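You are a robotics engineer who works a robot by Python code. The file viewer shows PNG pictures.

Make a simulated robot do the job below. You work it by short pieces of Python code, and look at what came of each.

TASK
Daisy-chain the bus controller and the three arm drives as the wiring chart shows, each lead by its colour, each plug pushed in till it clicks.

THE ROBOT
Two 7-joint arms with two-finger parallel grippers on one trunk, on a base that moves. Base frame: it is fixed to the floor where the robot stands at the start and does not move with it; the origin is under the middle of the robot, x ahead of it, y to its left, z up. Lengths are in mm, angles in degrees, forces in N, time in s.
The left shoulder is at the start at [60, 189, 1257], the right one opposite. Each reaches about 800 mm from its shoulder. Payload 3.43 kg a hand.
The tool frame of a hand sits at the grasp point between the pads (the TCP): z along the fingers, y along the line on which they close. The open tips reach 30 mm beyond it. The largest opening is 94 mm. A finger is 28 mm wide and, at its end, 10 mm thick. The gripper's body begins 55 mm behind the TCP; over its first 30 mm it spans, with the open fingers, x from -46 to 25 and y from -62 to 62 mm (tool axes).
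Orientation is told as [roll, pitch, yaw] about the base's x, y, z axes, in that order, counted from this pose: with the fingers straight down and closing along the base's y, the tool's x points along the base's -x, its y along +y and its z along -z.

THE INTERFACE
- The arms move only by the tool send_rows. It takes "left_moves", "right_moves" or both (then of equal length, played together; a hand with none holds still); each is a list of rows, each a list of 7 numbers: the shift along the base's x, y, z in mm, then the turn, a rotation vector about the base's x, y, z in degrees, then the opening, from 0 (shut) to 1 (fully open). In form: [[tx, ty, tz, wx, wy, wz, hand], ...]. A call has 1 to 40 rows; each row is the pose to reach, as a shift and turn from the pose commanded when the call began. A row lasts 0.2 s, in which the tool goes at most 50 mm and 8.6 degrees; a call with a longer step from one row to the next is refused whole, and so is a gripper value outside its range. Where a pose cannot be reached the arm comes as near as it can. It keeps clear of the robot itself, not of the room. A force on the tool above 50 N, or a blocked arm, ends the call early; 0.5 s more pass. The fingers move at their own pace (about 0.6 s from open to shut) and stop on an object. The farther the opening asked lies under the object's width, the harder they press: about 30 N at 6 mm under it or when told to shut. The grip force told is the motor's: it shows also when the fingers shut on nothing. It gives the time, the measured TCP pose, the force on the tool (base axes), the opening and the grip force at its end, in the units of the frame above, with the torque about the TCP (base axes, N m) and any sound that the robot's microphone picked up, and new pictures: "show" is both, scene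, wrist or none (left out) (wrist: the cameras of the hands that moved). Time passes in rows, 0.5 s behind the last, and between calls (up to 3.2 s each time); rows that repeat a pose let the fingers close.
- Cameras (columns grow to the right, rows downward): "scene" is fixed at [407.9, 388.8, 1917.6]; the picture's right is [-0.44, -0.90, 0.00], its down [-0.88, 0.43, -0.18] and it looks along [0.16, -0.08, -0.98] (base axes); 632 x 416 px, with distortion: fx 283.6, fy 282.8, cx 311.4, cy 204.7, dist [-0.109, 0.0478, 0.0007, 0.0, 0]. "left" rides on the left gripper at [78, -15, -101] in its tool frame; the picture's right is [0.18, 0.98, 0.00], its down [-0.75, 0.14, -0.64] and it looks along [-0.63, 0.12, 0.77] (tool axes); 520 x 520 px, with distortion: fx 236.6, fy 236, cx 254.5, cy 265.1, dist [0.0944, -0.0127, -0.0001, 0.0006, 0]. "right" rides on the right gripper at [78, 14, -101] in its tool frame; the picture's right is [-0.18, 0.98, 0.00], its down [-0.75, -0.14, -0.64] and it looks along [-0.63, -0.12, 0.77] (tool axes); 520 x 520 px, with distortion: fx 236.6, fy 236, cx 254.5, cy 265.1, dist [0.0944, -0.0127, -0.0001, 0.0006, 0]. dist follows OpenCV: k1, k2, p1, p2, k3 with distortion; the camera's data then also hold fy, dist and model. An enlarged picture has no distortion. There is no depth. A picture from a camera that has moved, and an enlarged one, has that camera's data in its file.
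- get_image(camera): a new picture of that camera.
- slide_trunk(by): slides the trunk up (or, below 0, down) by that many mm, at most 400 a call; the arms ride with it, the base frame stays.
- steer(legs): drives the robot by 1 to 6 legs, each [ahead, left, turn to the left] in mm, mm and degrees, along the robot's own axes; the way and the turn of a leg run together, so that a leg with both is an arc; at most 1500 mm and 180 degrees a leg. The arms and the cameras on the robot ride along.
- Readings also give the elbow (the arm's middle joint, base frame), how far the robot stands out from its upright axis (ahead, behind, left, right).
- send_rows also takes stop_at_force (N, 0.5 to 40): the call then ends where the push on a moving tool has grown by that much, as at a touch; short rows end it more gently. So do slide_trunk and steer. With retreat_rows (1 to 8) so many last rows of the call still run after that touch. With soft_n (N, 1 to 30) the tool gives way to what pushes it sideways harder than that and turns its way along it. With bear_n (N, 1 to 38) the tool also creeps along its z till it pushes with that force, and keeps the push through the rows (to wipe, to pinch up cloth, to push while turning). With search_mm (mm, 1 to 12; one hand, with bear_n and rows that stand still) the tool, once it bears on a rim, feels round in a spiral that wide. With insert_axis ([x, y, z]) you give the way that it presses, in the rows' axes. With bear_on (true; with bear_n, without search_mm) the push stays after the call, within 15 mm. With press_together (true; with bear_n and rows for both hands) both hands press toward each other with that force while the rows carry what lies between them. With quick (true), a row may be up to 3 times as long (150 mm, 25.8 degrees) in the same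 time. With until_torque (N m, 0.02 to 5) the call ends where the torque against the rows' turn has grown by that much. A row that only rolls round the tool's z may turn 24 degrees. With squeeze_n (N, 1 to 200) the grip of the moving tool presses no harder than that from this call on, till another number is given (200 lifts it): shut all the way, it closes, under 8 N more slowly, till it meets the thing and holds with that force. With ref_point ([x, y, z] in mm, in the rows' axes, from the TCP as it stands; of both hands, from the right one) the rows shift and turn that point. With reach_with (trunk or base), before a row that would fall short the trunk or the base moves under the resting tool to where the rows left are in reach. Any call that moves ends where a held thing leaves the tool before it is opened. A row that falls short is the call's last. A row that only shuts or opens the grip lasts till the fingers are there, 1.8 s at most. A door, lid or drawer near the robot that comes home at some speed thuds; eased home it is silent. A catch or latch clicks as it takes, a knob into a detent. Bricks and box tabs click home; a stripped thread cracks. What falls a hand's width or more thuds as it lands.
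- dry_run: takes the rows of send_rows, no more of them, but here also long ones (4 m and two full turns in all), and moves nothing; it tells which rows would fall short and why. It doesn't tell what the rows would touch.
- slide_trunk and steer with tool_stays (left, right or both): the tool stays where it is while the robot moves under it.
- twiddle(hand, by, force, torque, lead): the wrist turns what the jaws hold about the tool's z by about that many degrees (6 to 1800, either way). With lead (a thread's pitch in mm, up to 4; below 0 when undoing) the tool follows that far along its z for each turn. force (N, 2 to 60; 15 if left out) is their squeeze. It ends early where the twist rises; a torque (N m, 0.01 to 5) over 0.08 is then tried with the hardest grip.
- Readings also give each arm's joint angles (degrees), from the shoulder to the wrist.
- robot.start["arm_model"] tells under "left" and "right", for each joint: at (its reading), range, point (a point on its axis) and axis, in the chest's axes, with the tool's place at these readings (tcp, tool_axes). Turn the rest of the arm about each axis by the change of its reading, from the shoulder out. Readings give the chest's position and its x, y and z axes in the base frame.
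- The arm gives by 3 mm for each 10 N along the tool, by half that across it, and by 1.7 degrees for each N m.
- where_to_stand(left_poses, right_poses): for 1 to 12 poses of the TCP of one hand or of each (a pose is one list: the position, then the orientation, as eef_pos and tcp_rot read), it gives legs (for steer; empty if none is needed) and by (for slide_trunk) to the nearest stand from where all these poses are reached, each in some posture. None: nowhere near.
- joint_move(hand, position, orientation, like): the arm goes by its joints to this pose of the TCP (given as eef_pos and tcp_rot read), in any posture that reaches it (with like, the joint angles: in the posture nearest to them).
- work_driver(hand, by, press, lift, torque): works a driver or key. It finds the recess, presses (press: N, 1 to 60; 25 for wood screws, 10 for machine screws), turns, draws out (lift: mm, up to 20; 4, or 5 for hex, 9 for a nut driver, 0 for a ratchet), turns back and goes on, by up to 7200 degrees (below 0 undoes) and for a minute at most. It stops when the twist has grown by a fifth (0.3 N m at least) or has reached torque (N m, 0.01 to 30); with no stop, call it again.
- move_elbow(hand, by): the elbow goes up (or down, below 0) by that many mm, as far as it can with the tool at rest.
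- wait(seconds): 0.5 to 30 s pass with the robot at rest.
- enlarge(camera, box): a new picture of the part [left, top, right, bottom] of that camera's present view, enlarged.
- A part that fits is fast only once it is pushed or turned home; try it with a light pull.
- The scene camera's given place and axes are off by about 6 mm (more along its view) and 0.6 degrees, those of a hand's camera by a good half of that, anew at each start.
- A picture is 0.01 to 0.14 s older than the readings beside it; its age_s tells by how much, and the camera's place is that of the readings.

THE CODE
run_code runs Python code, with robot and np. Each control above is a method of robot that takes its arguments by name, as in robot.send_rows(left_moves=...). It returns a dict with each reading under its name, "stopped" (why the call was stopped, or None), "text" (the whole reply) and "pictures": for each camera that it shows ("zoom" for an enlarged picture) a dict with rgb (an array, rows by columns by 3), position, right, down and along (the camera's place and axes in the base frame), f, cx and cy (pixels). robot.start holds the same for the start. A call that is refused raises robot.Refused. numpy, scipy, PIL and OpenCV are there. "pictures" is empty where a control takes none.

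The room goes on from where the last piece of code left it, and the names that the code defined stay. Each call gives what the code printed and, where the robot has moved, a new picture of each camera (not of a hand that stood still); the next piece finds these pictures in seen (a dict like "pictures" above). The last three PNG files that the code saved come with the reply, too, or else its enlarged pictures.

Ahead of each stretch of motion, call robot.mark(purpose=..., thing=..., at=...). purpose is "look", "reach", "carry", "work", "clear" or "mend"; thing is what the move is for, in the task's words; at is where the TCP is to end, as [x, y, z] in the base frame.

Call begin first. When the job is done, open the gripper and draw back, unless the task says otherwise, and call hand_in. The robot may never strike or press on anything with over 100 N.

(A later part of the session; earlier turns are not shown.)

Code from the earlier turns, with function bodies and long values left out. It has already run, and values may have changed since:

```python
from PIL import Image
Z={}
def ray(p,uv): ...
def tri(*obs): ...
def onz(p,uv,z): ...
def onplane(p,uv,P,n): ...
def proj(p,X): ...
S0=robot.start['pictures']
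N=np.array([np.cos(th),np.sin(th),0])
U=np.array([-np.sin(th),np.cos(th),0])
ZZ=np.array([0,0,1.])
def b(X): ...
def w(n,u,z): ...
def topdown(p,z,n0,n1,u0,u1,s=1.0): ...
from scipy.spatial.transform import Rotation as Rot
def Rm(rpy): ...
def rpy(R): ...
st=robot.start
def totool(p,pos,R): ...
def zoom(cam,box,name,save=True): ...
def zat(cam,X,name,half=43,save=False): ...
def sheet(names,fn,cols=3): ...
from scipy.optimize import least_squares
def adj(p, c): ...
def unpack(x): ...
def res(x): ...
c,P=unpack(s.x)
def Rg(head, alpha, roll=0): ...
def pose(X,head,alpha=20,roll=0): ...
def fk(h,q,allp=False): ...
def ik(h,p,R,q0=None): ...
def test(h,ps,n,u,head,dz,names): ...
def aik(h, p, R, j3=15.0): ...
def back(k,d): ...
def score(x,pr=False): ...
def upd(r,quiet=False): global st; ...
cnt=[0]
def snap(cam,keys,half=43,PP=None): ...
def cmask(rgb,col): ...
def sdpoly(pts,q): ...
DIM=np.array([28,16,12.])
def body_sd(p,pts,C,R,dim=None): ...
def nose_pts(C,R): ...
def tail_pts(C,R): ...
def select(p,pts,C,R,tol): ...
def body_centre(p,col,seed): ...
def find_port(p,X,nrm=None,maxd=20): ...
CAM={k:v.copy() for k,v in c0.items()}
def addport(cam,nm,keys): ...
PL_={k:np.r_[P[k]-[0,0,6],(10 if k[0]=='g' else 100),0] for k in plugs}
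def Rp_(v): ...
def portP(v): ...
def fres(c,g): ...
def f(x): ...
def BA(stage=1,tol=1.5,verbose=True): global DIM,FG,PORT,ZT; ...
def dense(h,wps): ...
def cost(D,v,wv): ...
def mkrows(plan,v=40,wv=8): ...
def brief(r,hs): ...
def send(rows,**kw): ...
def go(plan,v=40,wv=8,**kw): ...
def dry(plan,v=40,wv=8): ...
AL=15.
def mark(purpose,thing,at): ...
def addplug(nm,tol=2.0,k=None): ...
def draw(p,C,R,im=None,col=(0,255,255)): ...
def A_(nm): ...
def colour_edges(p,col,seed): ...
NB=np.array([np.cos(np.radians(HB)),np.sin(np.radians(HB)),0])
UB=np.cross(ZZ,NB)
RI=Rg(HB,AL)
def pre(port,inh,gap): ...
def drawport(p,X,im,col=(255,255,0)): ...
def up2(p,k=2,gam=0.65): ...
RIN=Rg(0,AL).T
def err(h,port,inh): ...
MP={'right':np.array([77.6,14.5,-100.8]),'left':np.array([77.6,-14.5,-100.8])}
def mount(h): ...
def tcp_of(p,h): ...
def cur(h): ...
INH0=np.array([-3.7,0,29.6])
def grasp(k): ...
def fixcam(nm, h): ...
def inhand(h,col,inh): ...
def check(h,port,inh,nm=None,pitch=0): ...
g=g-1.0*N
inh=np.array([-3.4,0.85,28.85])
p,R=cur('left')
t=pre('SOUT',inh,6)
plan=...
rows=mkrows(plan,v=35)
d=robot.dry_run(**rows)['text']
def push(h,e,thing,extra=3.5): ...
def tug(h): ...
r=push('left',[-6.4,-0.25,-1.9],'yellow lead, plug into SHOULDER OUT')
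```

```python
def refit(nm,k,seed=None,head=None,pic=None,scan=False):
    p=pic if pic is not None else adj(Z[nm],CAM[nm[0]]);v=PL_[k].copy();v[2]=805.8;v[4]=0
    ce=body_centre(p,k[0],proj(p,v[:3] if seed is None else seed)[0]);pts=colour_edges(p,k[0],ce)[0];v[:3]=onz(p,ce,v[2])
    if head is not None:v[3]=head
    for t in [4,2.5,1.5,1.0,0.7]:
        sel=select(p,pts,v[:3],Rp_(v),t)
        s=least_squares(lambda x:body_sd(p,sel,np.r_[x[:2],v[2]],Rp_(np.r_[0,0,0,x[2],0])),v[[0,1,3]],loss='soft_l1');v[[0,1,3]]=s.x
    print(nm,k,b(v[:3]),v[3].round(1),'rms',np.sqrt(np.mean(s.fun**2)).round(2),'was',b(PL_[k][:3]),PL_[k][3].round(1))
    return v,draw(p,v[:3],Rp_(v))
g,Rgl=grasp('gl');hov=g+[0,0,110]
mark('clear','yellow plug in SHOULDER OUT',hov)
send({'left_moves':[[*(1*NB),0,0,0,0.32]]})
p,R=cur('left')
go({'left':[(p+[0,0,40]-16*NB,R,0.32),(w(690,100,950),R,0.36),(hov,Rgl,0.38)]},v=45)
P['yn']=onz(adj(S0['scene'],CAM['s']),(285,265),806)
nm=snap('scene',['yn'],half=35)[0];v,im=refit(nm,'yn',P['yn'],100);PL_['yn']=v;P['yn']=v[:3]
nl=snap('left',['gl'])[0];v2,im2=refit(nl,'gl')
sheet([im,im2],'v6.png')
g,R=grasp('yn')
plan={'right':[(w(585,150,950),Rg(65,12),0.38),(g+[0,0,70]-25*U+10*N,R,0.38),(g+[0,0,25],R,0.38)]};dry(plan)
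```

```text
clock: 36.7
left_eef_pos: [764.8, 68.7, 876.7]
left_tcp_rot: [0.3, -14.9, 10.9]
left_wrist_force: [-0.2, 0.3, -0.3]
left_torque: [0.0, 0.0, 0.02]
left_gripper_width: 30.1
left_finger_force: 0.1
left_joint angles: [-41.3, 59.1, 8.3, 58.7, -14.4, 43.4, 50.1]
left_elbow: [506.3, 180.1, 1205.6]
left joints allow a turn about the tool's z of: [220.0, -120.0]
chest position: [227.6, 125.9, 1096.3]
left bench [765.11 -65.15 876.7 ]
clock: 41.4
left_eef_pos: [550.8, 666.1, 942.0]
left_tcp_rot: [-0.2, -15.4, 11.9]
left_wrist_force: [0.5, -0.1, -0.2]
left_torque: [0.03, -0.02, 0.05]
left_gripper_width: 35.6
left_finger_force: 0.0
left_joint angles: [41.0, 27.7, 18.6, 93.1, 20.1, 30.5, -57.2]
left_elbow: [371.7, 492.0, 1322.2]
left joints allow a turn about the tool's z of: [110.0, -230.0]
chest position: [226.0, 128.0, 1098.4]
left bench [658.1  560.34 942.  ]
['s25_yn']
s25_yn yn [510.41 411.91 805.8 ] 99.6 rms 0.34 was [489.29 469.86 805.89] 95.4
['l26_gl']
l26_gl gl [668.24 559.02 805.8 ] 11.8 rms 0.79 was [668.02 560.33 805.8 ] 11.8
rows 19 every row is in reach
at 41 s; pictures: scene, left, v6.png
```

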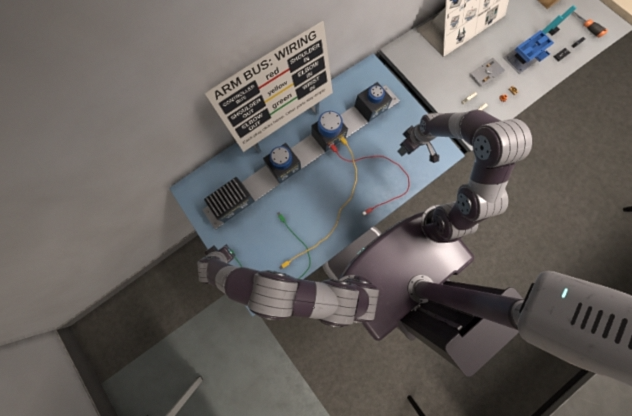

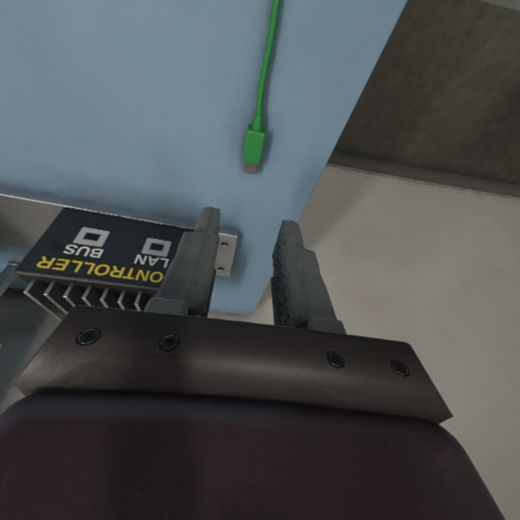

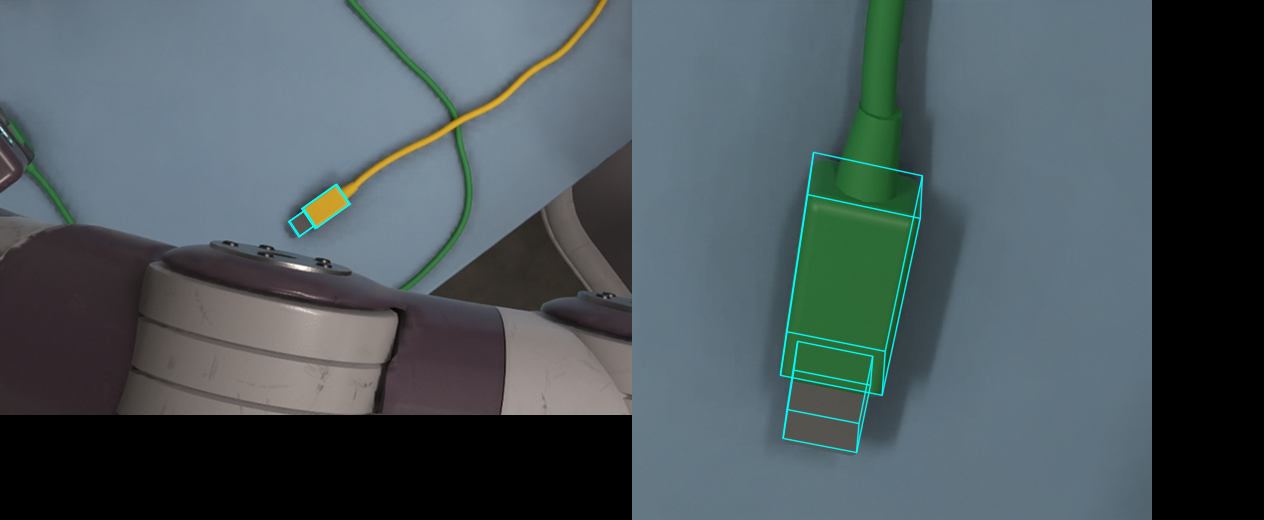

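```python
PL_['gl'][:2]=(PL_['gl'][:2]+v2[:2])/2
INH0=np.array([-3.5,0,30.0])
mark('reach','yellow lead, plug for ELBOW IN',g)
go(plan,v=45)
nm=snap('right',['yn'],half=50)[0];v,im=refit(nm,'yn',pic=fixcam(nm,'right'));Image.fromarray(im).save('v7.png')
```

```text
clock: 45.4
right_eef_pos: [429.2, 485.8, 862.3]
right_tcp_rot: [0.2, -14.9, 99.6]
right_wrist_force: [0.1, -0.1, -1.3]
right_torque: [0.02, 0.0, 0.01]
right_gripper_width: 35.0
right_finger_force: 0.1
right_joint angles: [-64.6, 52.9, 8.9, 76.0, 12.5, 28.9, -33.5]
right_elbow: [391.5, 228.8, 1235.5]
right joints allow a turn about the tool's z of: [200.0, -140.0]
chest position: [224.8, 130.1, 1098.1]
right bench [507.04 403.89 862.3 ]
['r27_yn']
r27_yn yn [510.9 410.3 805.8] 99.7 rms 1.68 was [510.41 411.91 805.8 ] 99.6
at 45 s; pictures: scene, right, v7.png
```

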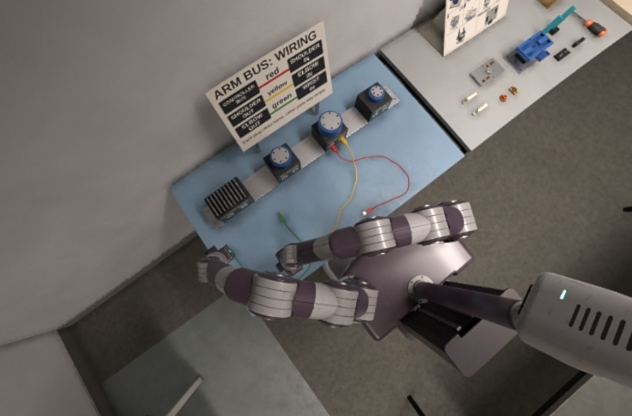

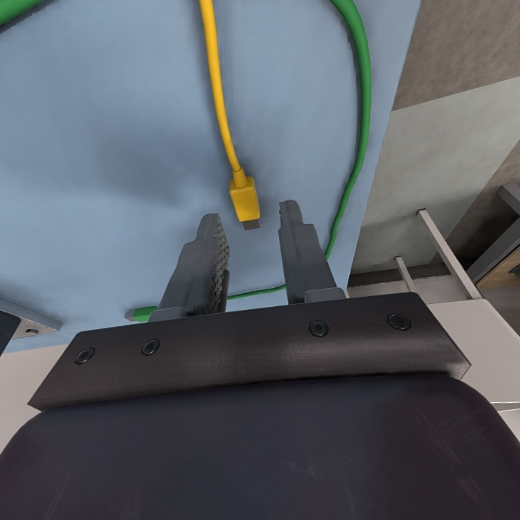

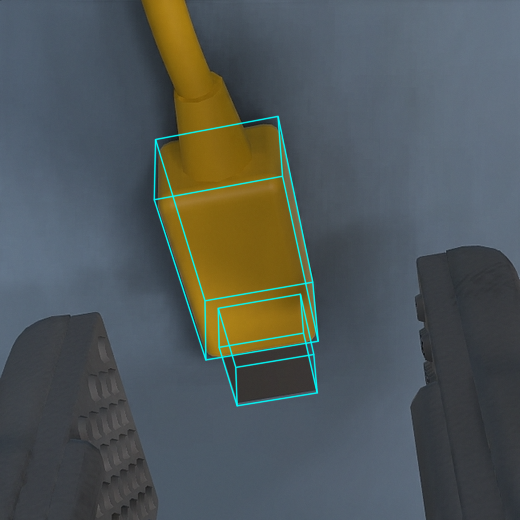

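```python
YB={'right':-0.9,'left':0.85}
def grasp(k,h=None):
    v=PL_[k];R=Rg(v[3],AL);return np.r_[v[:2],805.8]-R@(INH0+[0,YB.get(h,0),0]),R
def held(h,k):
    p,R=cur(h);inh=R.T@(PL_[k][:3]-p);print('by pose',inh);inh[1]=YB[h]
    inh,nm=inhand(h,k[0],inh);inh=inh+RIN@[-0.6,0,0];print('by picture',inh);return inh
PL_['yn']=v;g,R=grasp('yn','right')
r=go({'right':[(g+[0,0,12],R,0.38),(g,R,0.38)]},v=10,stop_at_force=6)
assert cur('right')[0][2]<835.5
r=send({'right_moves':[[0,0,0.5 if r['stopped'] else 0,0,0,0,0]]})
assert 13<r['right_gripper_width']<17
inh=held('right','yn')
p,R=cur('right');t=pre('EIN',inh,6)
plan={'right':[(p+[0,0,35]+14*N-8*U,Rg(92,AL),0),(w(630,290,890),Rg(50,AL),0),(t-35*NB+5*UB+[0,0,3],Rg(15,AL),0),(t,RI,0)]}
rows=mkrows(plan,v=30);d=robot.dry_run(**rows)['text'];print(len(rows['right_moves']),d)
if 'every row' in d:
    mark('carry','yellow lead, plug for ELBOW IN',t);send(rows);q=check('right','EIN',inh)
```

```text
clock: 47.1
right_eef_pos: [434.6, 480.7, 834.0]
right_tcp_rot: [-0.1, -15.4, 99.6]
right_wrist_force: [-0.6, 0.1, -0.3]
right_torque: [-0.04, 0.01, -0.01]
right_gripper_width: 35.0
right_finger_force: 0.1
right_joint angles: [-63.8, 55.1, 10.7, 75.6, 14.6, 25.1, -36.5]
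right_elbow: [391.6, 234.6, 1224.1]
right joints allow a turn about the tool's z of: [210.0, -130.0]
chest position: [224.8, 130.1, 1098.1]
right bench [511.47 397.93 834.  ]
clock: 47.9
right_eef_pos: [434.5, 480.2, 834.0]
right_tcp_rot: [0.0, -15.3, 99.6]
right_wrist_force: [1.2, 0.1, 0.0]
right_mean force: [0.26, -0.26, -0.02]
right_torque: [0.0, -0.02, 0.01]
right_gripper_width: 14.7
right_finger_force: 29.8
right_joint angles: [-63.8, 55.0, 10.7, 75.7, 14.6, 25.1, -36.5]
right_elbow: [391.6, 234.6, 1224.1]
right joints allow a turn about the tool's z of: [210.0, -130.0]
chest position: [224.8, 130.1, 1098.1]
right bench [511.28 397.45 834.  ]
by pose [-5.55  0.4  30.65]
['r28_h']
edge residuals rear,front [nan -0.]
by picture [-6.16 -0.9  30.81]
15 every row is in reach
clock: 51.3
right_eef_pos: [694.3, 344.9, 878.4]
right_tcp_rot: [-0.3, -14.6, 11.2]
right_wrist_force: [0.0, 0.3, -1.0]
right_torque: [0.03, 0.0, 0.03]
right_gripper_width: 14.7
right_finger_force: 30.1
right_joint angles: [-38.3, 51.1, 10.2, 73.7, -16.7, 34.6, 51.8]
right_elbow: [504.8, 168.6, 1244.1]
right joints allow a turn about the tool's z of: [120.0, -220.0]
chest position: [225.6, 128.9, 1097.8]
right bench [743.64 219.1  878.4 ]
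['r29_h']
nose tip - port (n,u,z) [-5.06  0.23  0.82] axis [-0.24  0.39 11.17]
at 51 s; pictures: scene, right, chk30.png
```

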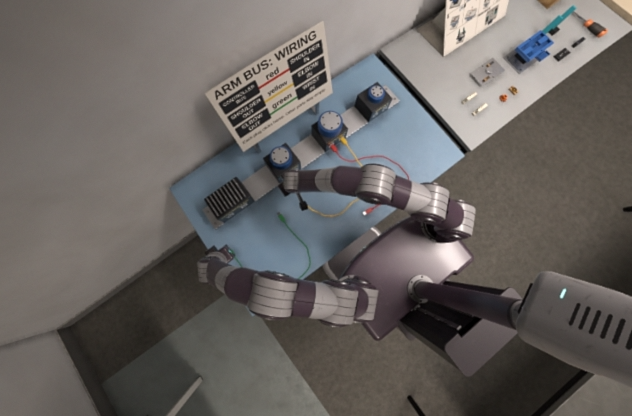

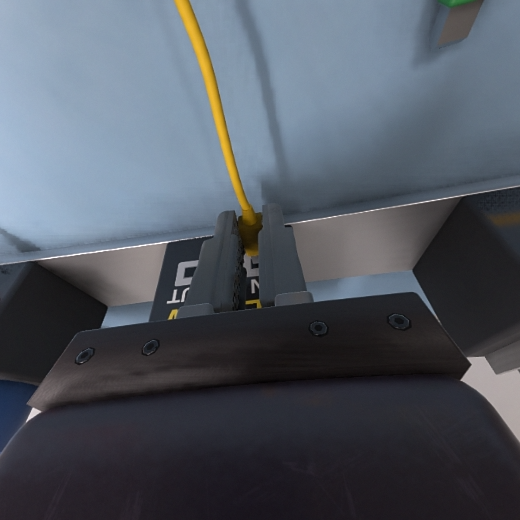

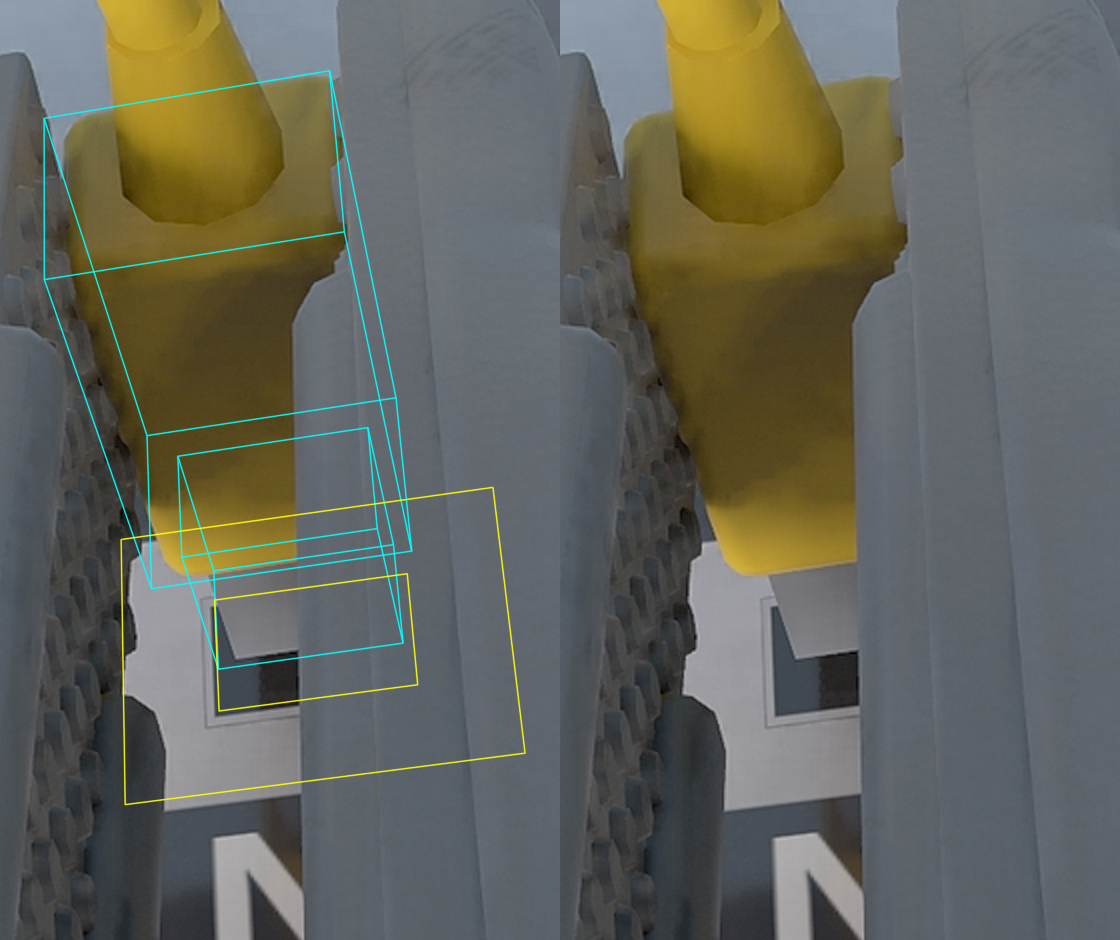

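```python
def verr(h,q,port,inh,nose,hole):
    p,R=cur(h);C=p+R@inh;Rq=R@RIN;sg=-1 if h=='right' else 1;o=np.array([240,60])
    Xn=C+Rq@[25.6,6*sg,4];Xh=P[port]+6.65*sg*UB+4.65*ZZ
    def near(uv,X): a,d=ray(q,np.array(uv)+o);return a+d*((X-a)@d)
    e=(near(nose,Xn)-Rq@[0,6*sg,4])-(near(hole,Xh)-6.65*sg*UB-4.65*ZZ);e=np.array([e@NB,e@UB,e[2]]);print('seen error',e);return e
e=verr('right',q,'EIN',inh,(235,659),(215,716));YB['right']=0.15;inh[1]=0.15
r=push('right',e,'yellow lead, plug into ELBOW IN')
if 'snap' in r['text'] or 'click' in r['text']: tug('right')
q=check('right','EIN',inh)
```

```text
seen error [-5.36  1.63  0.12]
clock: 53.3
right_eef_pos: [709.7, 346.2, 878.2]
right_tcp_rot: [-0.2, -14.6, 11.0]
right_wrist_force: [-10.4, -3.3, 4.2]
right_torque: [-0.02, 0.12, -0.06]
right_gripper_width: 14.7
right_finger_force: 30.2
right_joint angles: [-36.8, 54.4, 8.5, 69.4, -15.1, 37.3, 48.9]
right_elbow: [509.2, 167.5, 1232.9]
right joints allow a turn about the tool's z of: [120.0, -220.0]
chest position: [224.7, 129.0, 1098.0]
heard: snap
right bench [759.04 217.7  878.2 ]
depth 11.184349692033758
clock: 53.9
right_eef_pos: [709.4, 346.0, 877.9]
right_tcp_rot: [-0.1, -15.3, 11.0]
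right_wrist_force: [3.5, 2.3, -1.2]
right_torque: [0.0, -0.11, -0.03]
right_gripper_width: 14.7
right_finger_force: 29.9
right_joint angles: [-37.2, 53.1, 9.2, 70.9, -16.3, 35.7, 50.3]
right_elbow: [507.3, 167.2, 1237.8]
right joints allow a turn about the tool's z of: [120.0, -220.0]
chest position: [227.1, 129.9, 1097.8]
right bench [758.7  217.56 877.9 ]
moved -0.4239669519259795
['r31_h']
nose tip - port (n,u,z) [11.39 -0.6   0.74] axis [-0.17 -0.3  10.97]
at 54 s; pictures: scene, right, chk32.png
```

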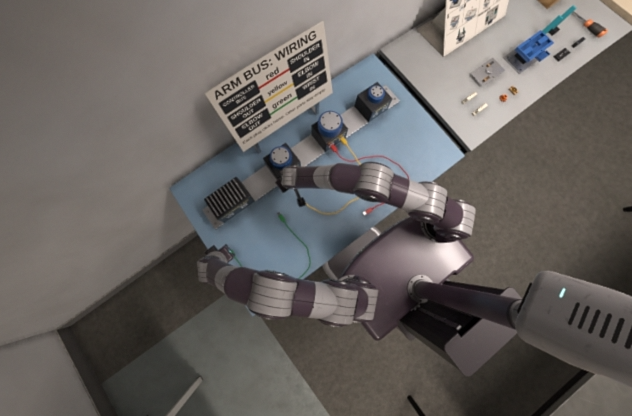

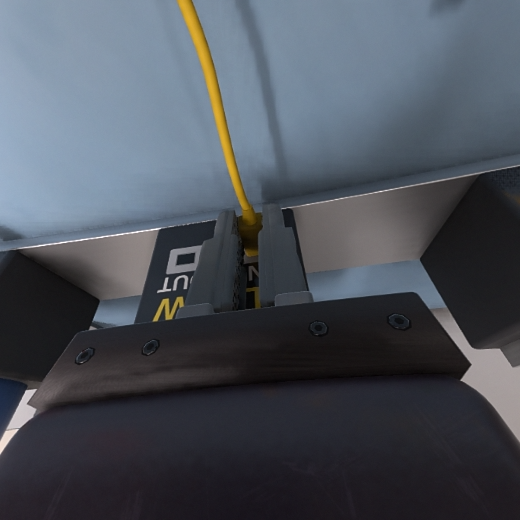

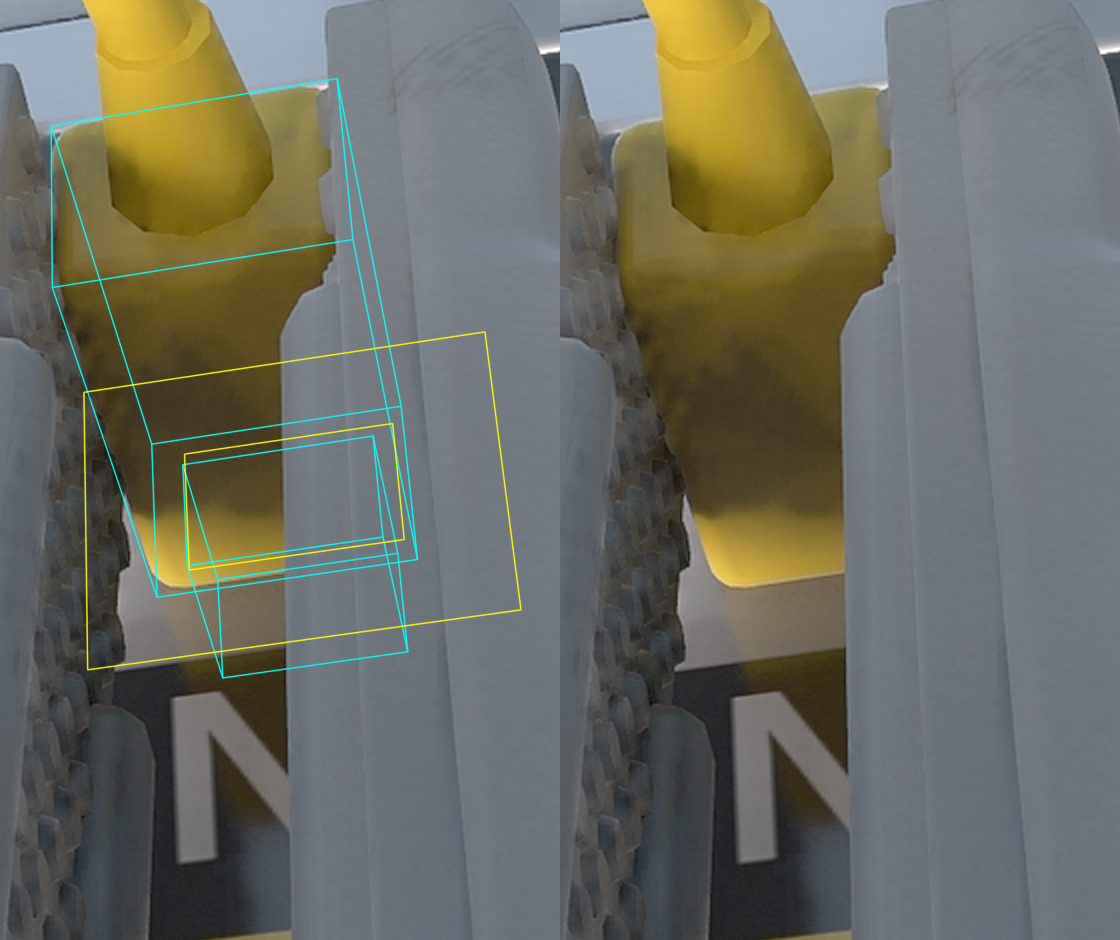

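```python
gR,RR_=grasp('gm','right');gL,RL_=grasp('gl','left')
p,R=cur('right')
mark('clear','yellow plug in ELBOW IN',p)
send({'right_moves':[[*(1*NB),0,0,0,0.32]]})
mark('reach','green lead, both plugs',gR)
pl=cur('left')[0]
plan={'right':[(p+[0,0,28]-12*NB,R,0.32),(gR+[0,0,65]+15*N-20*U,RR_,0.38),(gR+[0,0,22],RR_,0.38)],'left':[(gL+[0,0,22],RL_,0.38)]}
rows=mkrows(plan,v=30);d=robot.dry_run(**rows)['text'];print(len(rows['right_moves']),d)
assert 'every row' in d
send(rows)
nm=snap('right',['gm'],half=50)[0];v,im=refit(nm,'gm',pic=fixcam(nm,'right'))
nm=snap('left',['gl'],half=50)[0];v2,im2=refit(nm,'gl',pic=fixcam(nm,'left'));sheet([im,im2],'v8.png')
```

```text
clock: 54.7
right_eef_pos: [708.2, 347.3, 877.3]
right_tcp_rot: [-0.2, -15.2, 11.0]
right_wrist_force: [0.4, 0.8, 0.4]
right_torque: [-0.02, 0.02, 0.0]
right_gripper_width: 29.9
right_finger_force: 0.0
right_joint angles: [-37.2, 53.0, 9.3, 71.0, -16.4, 35.6, 50.4]
right_elbow: [508.9, 168.1, 1233.0]
right joints allow a turn about the tool's z of: [120.0, -220.0]
chest position: [226.5, 129.1, 1099.3]
right bench [757.75 219.05 877.3 ]
9 every row is in reach
clock: 57.0
left_eef_pos: [547.8, 664.6, 856.7]
left_tcp_rot: [-0.1, -14.7, 11.8]
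left_wrist_force: [0.5, 0.2, -0.1]
left_torque: [0.02, -0.01, -0.02]
left_gripper_width: 35.6
left_finger_force: 0.0
left_joint angles: [40.8, 35.5, 25.3, 89.6, 28.2, 20.5, -66.4]
left_elbow: [397.2, 523.8, 1278.2]
right_eef_pos: [590.2, 428.3, 854.7]
right_tcp_rot: [-0.2, -15.0, 9.6]
right_wrist_force: [-0.6, -0.8, 0.2]
right_torque: [-0.02, -0.01, -0.03]
right_gripper_width: 35.9
right_finger_force: 0.0
right_joint angles: [-53.2, 56.4, 10.4, 67.1, -19.7, 39.0, 70.0]
right_elbow: [446.1, 219.2, 1218.2]
left joints allow a turn about the tool's z of: [110.0, -240.0]
right joints allow a turn about the tool's z of: [100.0, -240.0]
chest position: [226.1, 129.4, 1099.3]
right bench [655.61 319.31 854.7 ]
left bench [654.88 559.38 856.7 ]
['r33_gm']
r33_gm gm [668.18 318.42 805.8 ] 9.3 rms 2.43 was [668.63 319.64 805.97] 9.6
['l34_gl']
l34_gl gl [667.59 559.74 805.8 ] 12.1 rms 1.05 was [668.13 559.67 805.8 ] 11.8
at 57 s; pictures: scene, right, left, v8.png
```

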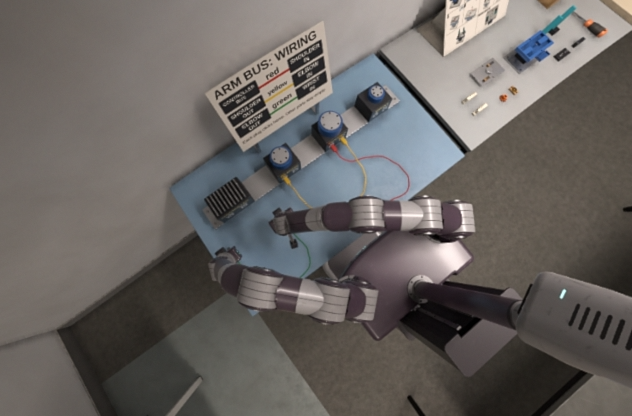

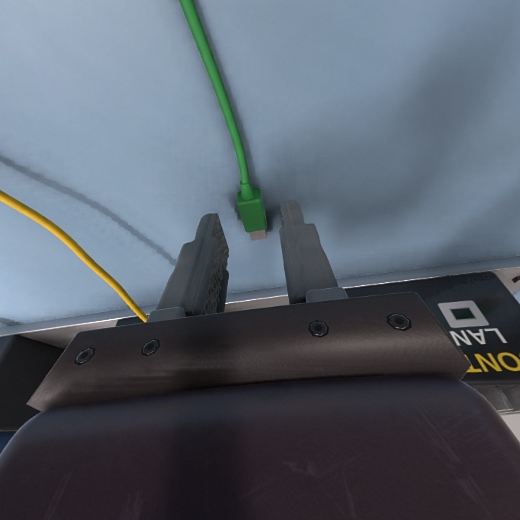

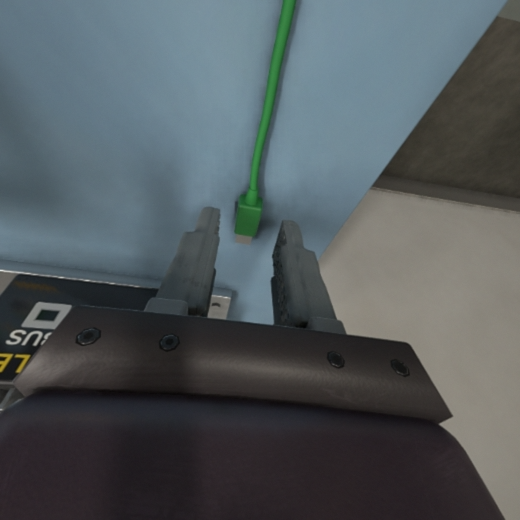

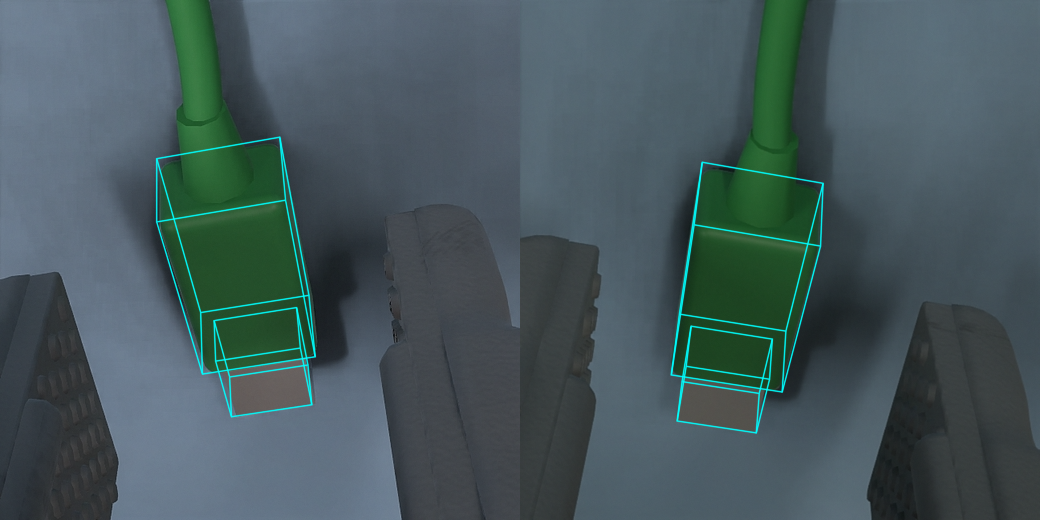

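```python
PL_['gm']=v;PL_['gl']=v2
gR,RR_=grasp('gm','right');gL,RL_=grasp('gl','left')
r=go({'right':[(gR,RR_,0.38)],'left':[(gL,RL_,0.38)]},v=10,stop_at_force=6)
assert cur('right')[0][2]<836 and cur('left')[0][2]<836
r=send({'right_moves':[[0,0,0,0,0,0,0]],'left_moves':[[0,0,0,0,0,0,0]]})
assert 13<r['right_gripper_width']<17 and 13<r['left_gripper_width']<17
iR=held('right','gm');iL=held('left','gl')
pR=cur('right')[0];pL=cur('left')[0];tR=pre('WIN',iR,6);tL=pre('EOUT',iL,6)
plan={'right':[(pR+[0,0,110]-35*U+5*N,RI,0),(w(680,60,1020),RI,0),(w(700,-205,975),RI,0),(tR-20*NB+[0,0,18],RI,0),(tR,RI,0)],
      'left':[(pL+[0,0,95]-15*U+5*N,RI,0),(w(680,390,1020),RI,0),(w(700,195,970),RI,0),(tL-20*NB+[0,0,18],RI,0),(tL,RI,0)]}
rows=mkrows(plan,v=38);d=robot.dry_run(**rows)['text'];print(len(rows['right_moves']),d)
cb=np.array(st['chest position']);Rb=np.array(st['chest axes']).T
for a,c_ in zip(rows['right_moves'],rows['left_moves']):
    A=pR+a[:3];B=pL+c_[:3];print(b(A).round(),b(B).round(),np.linalg.norm(A-B).round(),np.round(aik('right',Rb.T@(A-cb),Rb.T@RI,10)[2:]),np.round(aik('left',Rb.T@(B-cb),Rb.T@RI,10)[2:]))
check('right','WIN',iR);check('left','EOUT',iL);
```

```text
clock: 58.6
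left_eef_pos: [550.4, 663.9, 832.6]
left_tcp_rot: [0.0, -15.4, 11.9]
left_wrist_force: [0.0, -0.6, 1.6]
left_torque: [-0.06, 0.0, 0.02]
left_gripper_width: 36.0
left_finger_force: 0.4
left_joint angles: [40.7, 37.8, 28.3, 86.8, 33.6, 18.1, -71.7]
left_elbow: [401.7, 527.0, 1258.6]
right_eef_pos: [592.3, 428.2, 833.7]
right_tcp_rot: [-0.2, -14.8, 9.1]
right_wrist_force: [-0.2, 0.6, 0.1]
right_torque: [0.0, -0.01, 0.0]
right_gripper_width: 35.9
right_finger_force: 0.0
right_joint angles: [-53.2, 59.2, 10.9, 65.3, -20.3, 37.9, 71.1]
right_elbow: [446.5, 221.6, 1203.1]
left joints allow a turn about the tool's z of: [110.0, -250.0]
right joints allow a turn about the tool's z of: [100.0, -240.0]
chest position: [225.4, 129.8, 1097.5]
right bench [657.66 318.84 833.7 ]
left bench [657.32 558.24 832.6 ]
clock: 59.9
left_eef_pos: [550.3, 663.9, 832.6]
left_tcp_rot: [0.0, -15.3, 11.9]
left_wrist_force: [0.2, 0.6, 0.3]
left_mean force: [-0.15, 0.35, 0.93]
left_torque: [0.04, 0.01, 0.0]
left_gripper_width: 15.0
left_finger_force: 29.4
left_joint angles: [40.6, 37.7, 28.2, 86.9, 33.4, 18.1, -71.6]
left_elbow: [401.7, 527.0, 1258.6]
right_eef_pos: [592.5, 427.8, 833.4]
right_tcp_rot: [-0.2, -14.8, 9.2]
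right_wrist_force: [0.4, -0.3, 0.9]
right_mean force: [0.12, 0.2, 0.27]
right_torque: [0.02, 0.0, 0.0]
right_gripper_width: 15.3
right_finger_force: 30.2
right_joint angles: [-53.1, 59.2, 10.9, 65.4, -20.2, 37.9, 71.0]
right_elbow: [450.8, 224.2, 1200.4]
left joints allow a turn about the tool's z of: [110.0, -250.0]
right joints allow a turn about the tool's z of: [100.0, -240.0]
chest position: [225.5, 130.1, 1097.4]
right bench [657.79 318.41 833.4 ]
left bench [657.22 558.26 832.6 ]
by pose [-2.75 -0.33 29.02]
['r35_h']
edge residuals rear,front [nan -0.]
by picture [-3.42  0.15 29.2 ]
by pose [-3.82  1.14 28.81]
['l36_h']
edge residuals rear,front [nan -0.]
by picture [-4.08  0.85 28.88]
22 every row is in reach
[658. 318. 848.] [656. 558. 845.] 240.0 [ 20.  38. -69.] [ 34.  18. -74.]
[659. 313. 878.] [657. 556. 869.] 243.0 [ 19.  40. -67.] [ 30.  20. -69.]
[661. 301. 914.] [659. 551. 899.] 250.0 [ 18.  42. -65.] [ 25.  23. -63.]
[663. 281. 946.] [661. 543. 928.] 262.0 [ 17.  43. -63.] [ 22.  26. -58.]
[666. 251. 969.] [664. 527. 953.] 276.0 [ 17.  42. -60.] [ 19.  28. -54.]
[669. 217. 985.] [667. 504. 973.] 288.0 [ 16.  40. -57.] [ 17.  30. -49.]
[671. 182. 998.] [670. 480. 990.] 298.0 [ 16.  38. -53.] [ 15.  30. -44.]
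[ 674.  145. 1009.] [ 673.  453. 1004.] 308.0 [ 15.  37. -48.] [ 13.  31. -38.]
[ 677.  108. 1016.] [ 676.  425. 1014.] 316.0 [ 14.  35. -43.] [ 11.  32. -32.]
[ 679.   71. 1020.] [ 679.  395. 1020.] 325.0 [ 12.  33. -37.] [  9.  31. -26.]
[ 682.   33. 1019.] [ 682.  365. 1019.] 332.0 [ 10.  31. -30.] [  7.  30. -19.]
[ 683.   -5. 1017.] [ 684.  335. 1015.] 340.0 [  8.  29. -22.] [  4.  29. -12.]
[ 684.  -43. 1013.] [ 686.  305. 1010.] 348.0 [  5.  27. -13.] [ 2. 27. -5.]
[ 685.  -81. 1009.] [ 688.  276. 1004.] 356.0 [ 1. 26. -3.] [-1. 26.  3.]
[ 687. -118. 1002.] [690. 247. 995.] 365.0 [-3. 25.  7.] [-4. 25. 10.]
[ 690. -155.  994.] [693. 218. 985.] 373.0 [-7. 24. 17.] [-7. 24. 17.]
[ 695. -191.  983.] [701. 194. 969.] 385.0 [-11.  24.  26.] [-10.  23.  24.]
[ 706. -218.  960.] [708. 180. 943.] 398.0 [-14.  22.  32.] [-13.  20.  28.]
[ 717. -233.  927.] [716. 170. 916.] 404.0 [-18.  19.  38.] [-16.  17.  33.]
[ 730. -242.  897.] [727. 165. 891.] 407.0 [-20.  17.  41.] [-18.  15.  35.]
[ 744. -243.  881.] [739. 165. 880.] 408.0 [-20.  17.  40.] [-18.  15.  34.]
[ 751. -242.  876.] [745. 166. 876.] 408.0 [-19.  17.  39.] [-17.  16.  33.]
['r37_h']
nose tip - port (n,u,z) [-91.38 561.51 -43.32] axis [-0.18  0.25  9.14]
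['l39_h']
nose tip - port (n,u,z) [-88.93 394.48 -43.06] axis [ 0.04 -0.32 11.86]
at 60 s; pictures: scene, right, left, chk38.png, chk40.png
```

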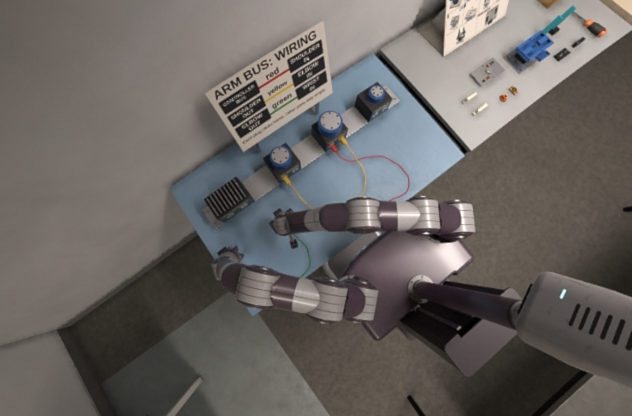

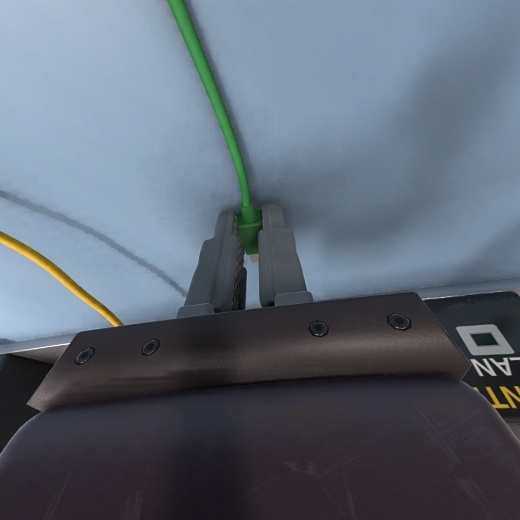

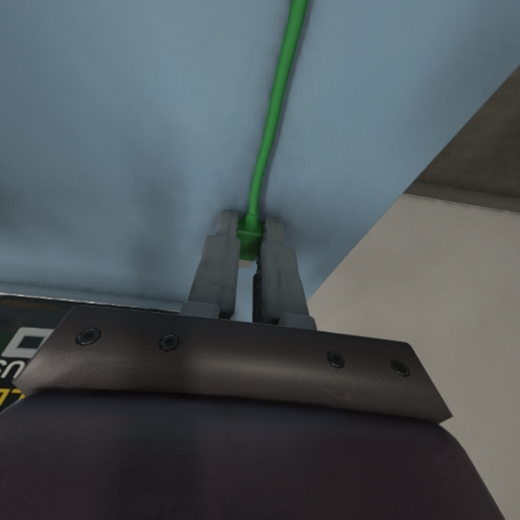

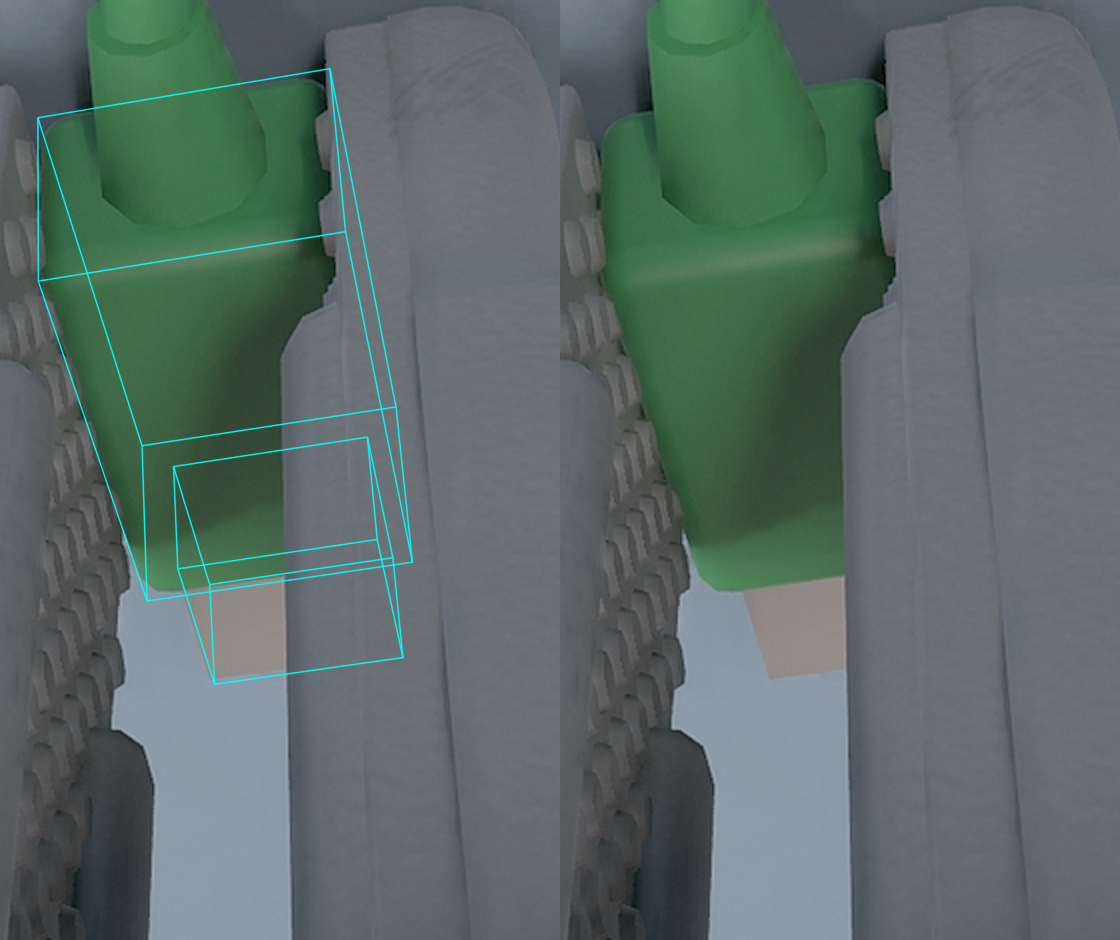

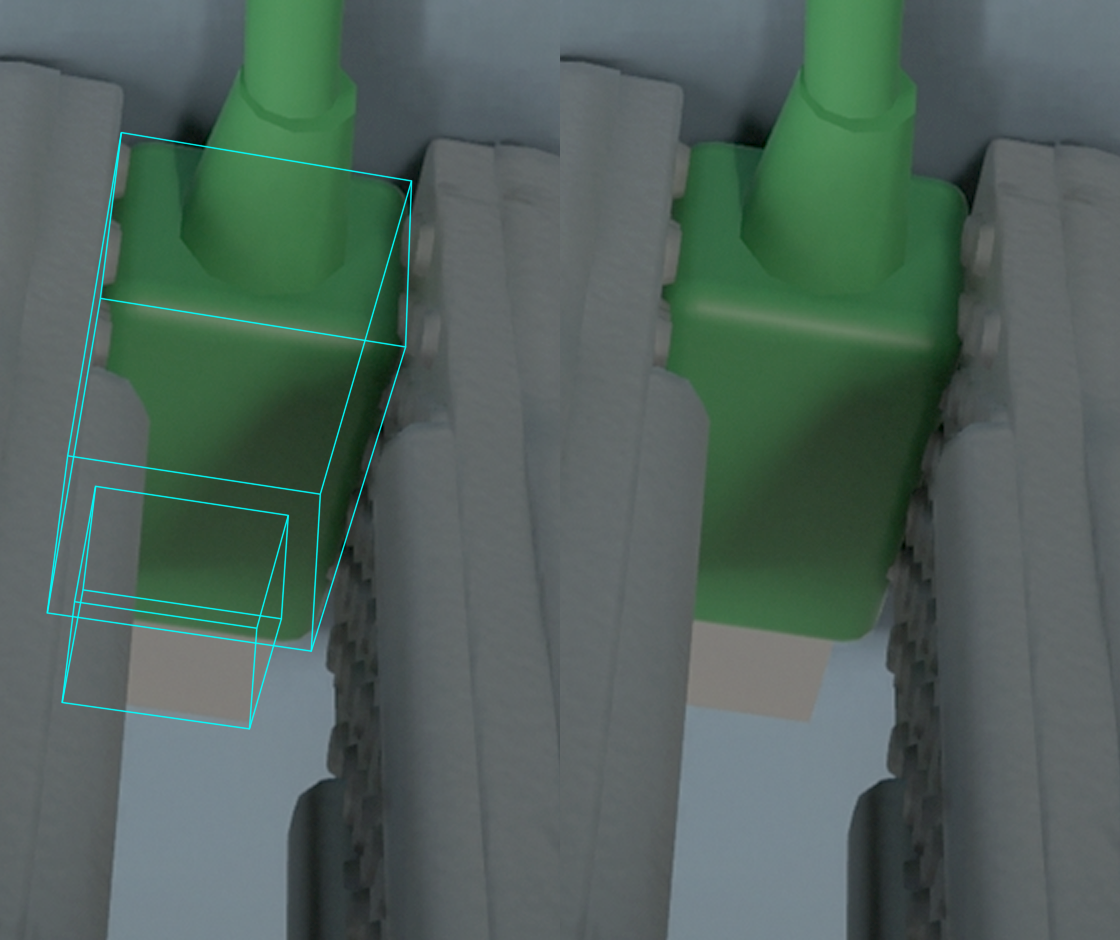

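```python
iR=iR+RIN@[-0.5,0,0];iL=iL+RIN@[-0.6,0,0]
mark('carry','green lead, to ELBOW OUT and WRIST IN',tR);send(rows)
qR=check('right','WIN',iR);qL=check('left','EOUT',iL)
```

```text
clock: 65.4
left_eef_pos: [707.0, 292.9, 877.4]
left_tcp_rot: [-0.1, -14.8, 11.2]
left_wrist_force: [0.0, -0.4, -0.6]
left_torque: [0.01, 0.0, 0.0]
left_gripper_width: 15.0
left_finger_force: 30.5
left_joint angles: [-17.5, 33.0, 23.8, 91.6, -14.0, 17.7, 29.8]
left_elbow: [484.7, 300.7, 1290.5]
right_eef_pos: [781.1, -107.5, 875.5]
right_tcp_rot: [0.3, -14.9, 10.9]
right_wrist_force: [0.4, -0.2, 0.0]
right_torque: [-0.01, 0.01, -0.01]
right_gripper_width: 15.3
right_finger_force: 30.4
right_joint angles: [21.9, 36.8, 17.6, 95.0, 18.7, 17.4, -38.2]
right_elbow: [564.8, -90.0, 1292.2]
left joints allow a turn about the tool's z of: [200.0, -140.0]
right joints allow a turn about the tool's z of: [210.0, -140.0]
chest position: [228.4, 127.2, 1098.8]
right bench [ 750.57 -241.5   875.5 ]
left bench [747.12 165.68 877.4 ]
['r41_h']
nose tip - port (n,u,z) [-7.78  1.32 -1.25] axis [ 0.28  0.12 10.95]
['l43_h']
nose tip - port (n,u,z) [-4.35 -0.33  1.91] axis [-0.14  0.11 11.14]
at 65 s; pictures: scene, right, left, chk42.png, chk44.png
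```

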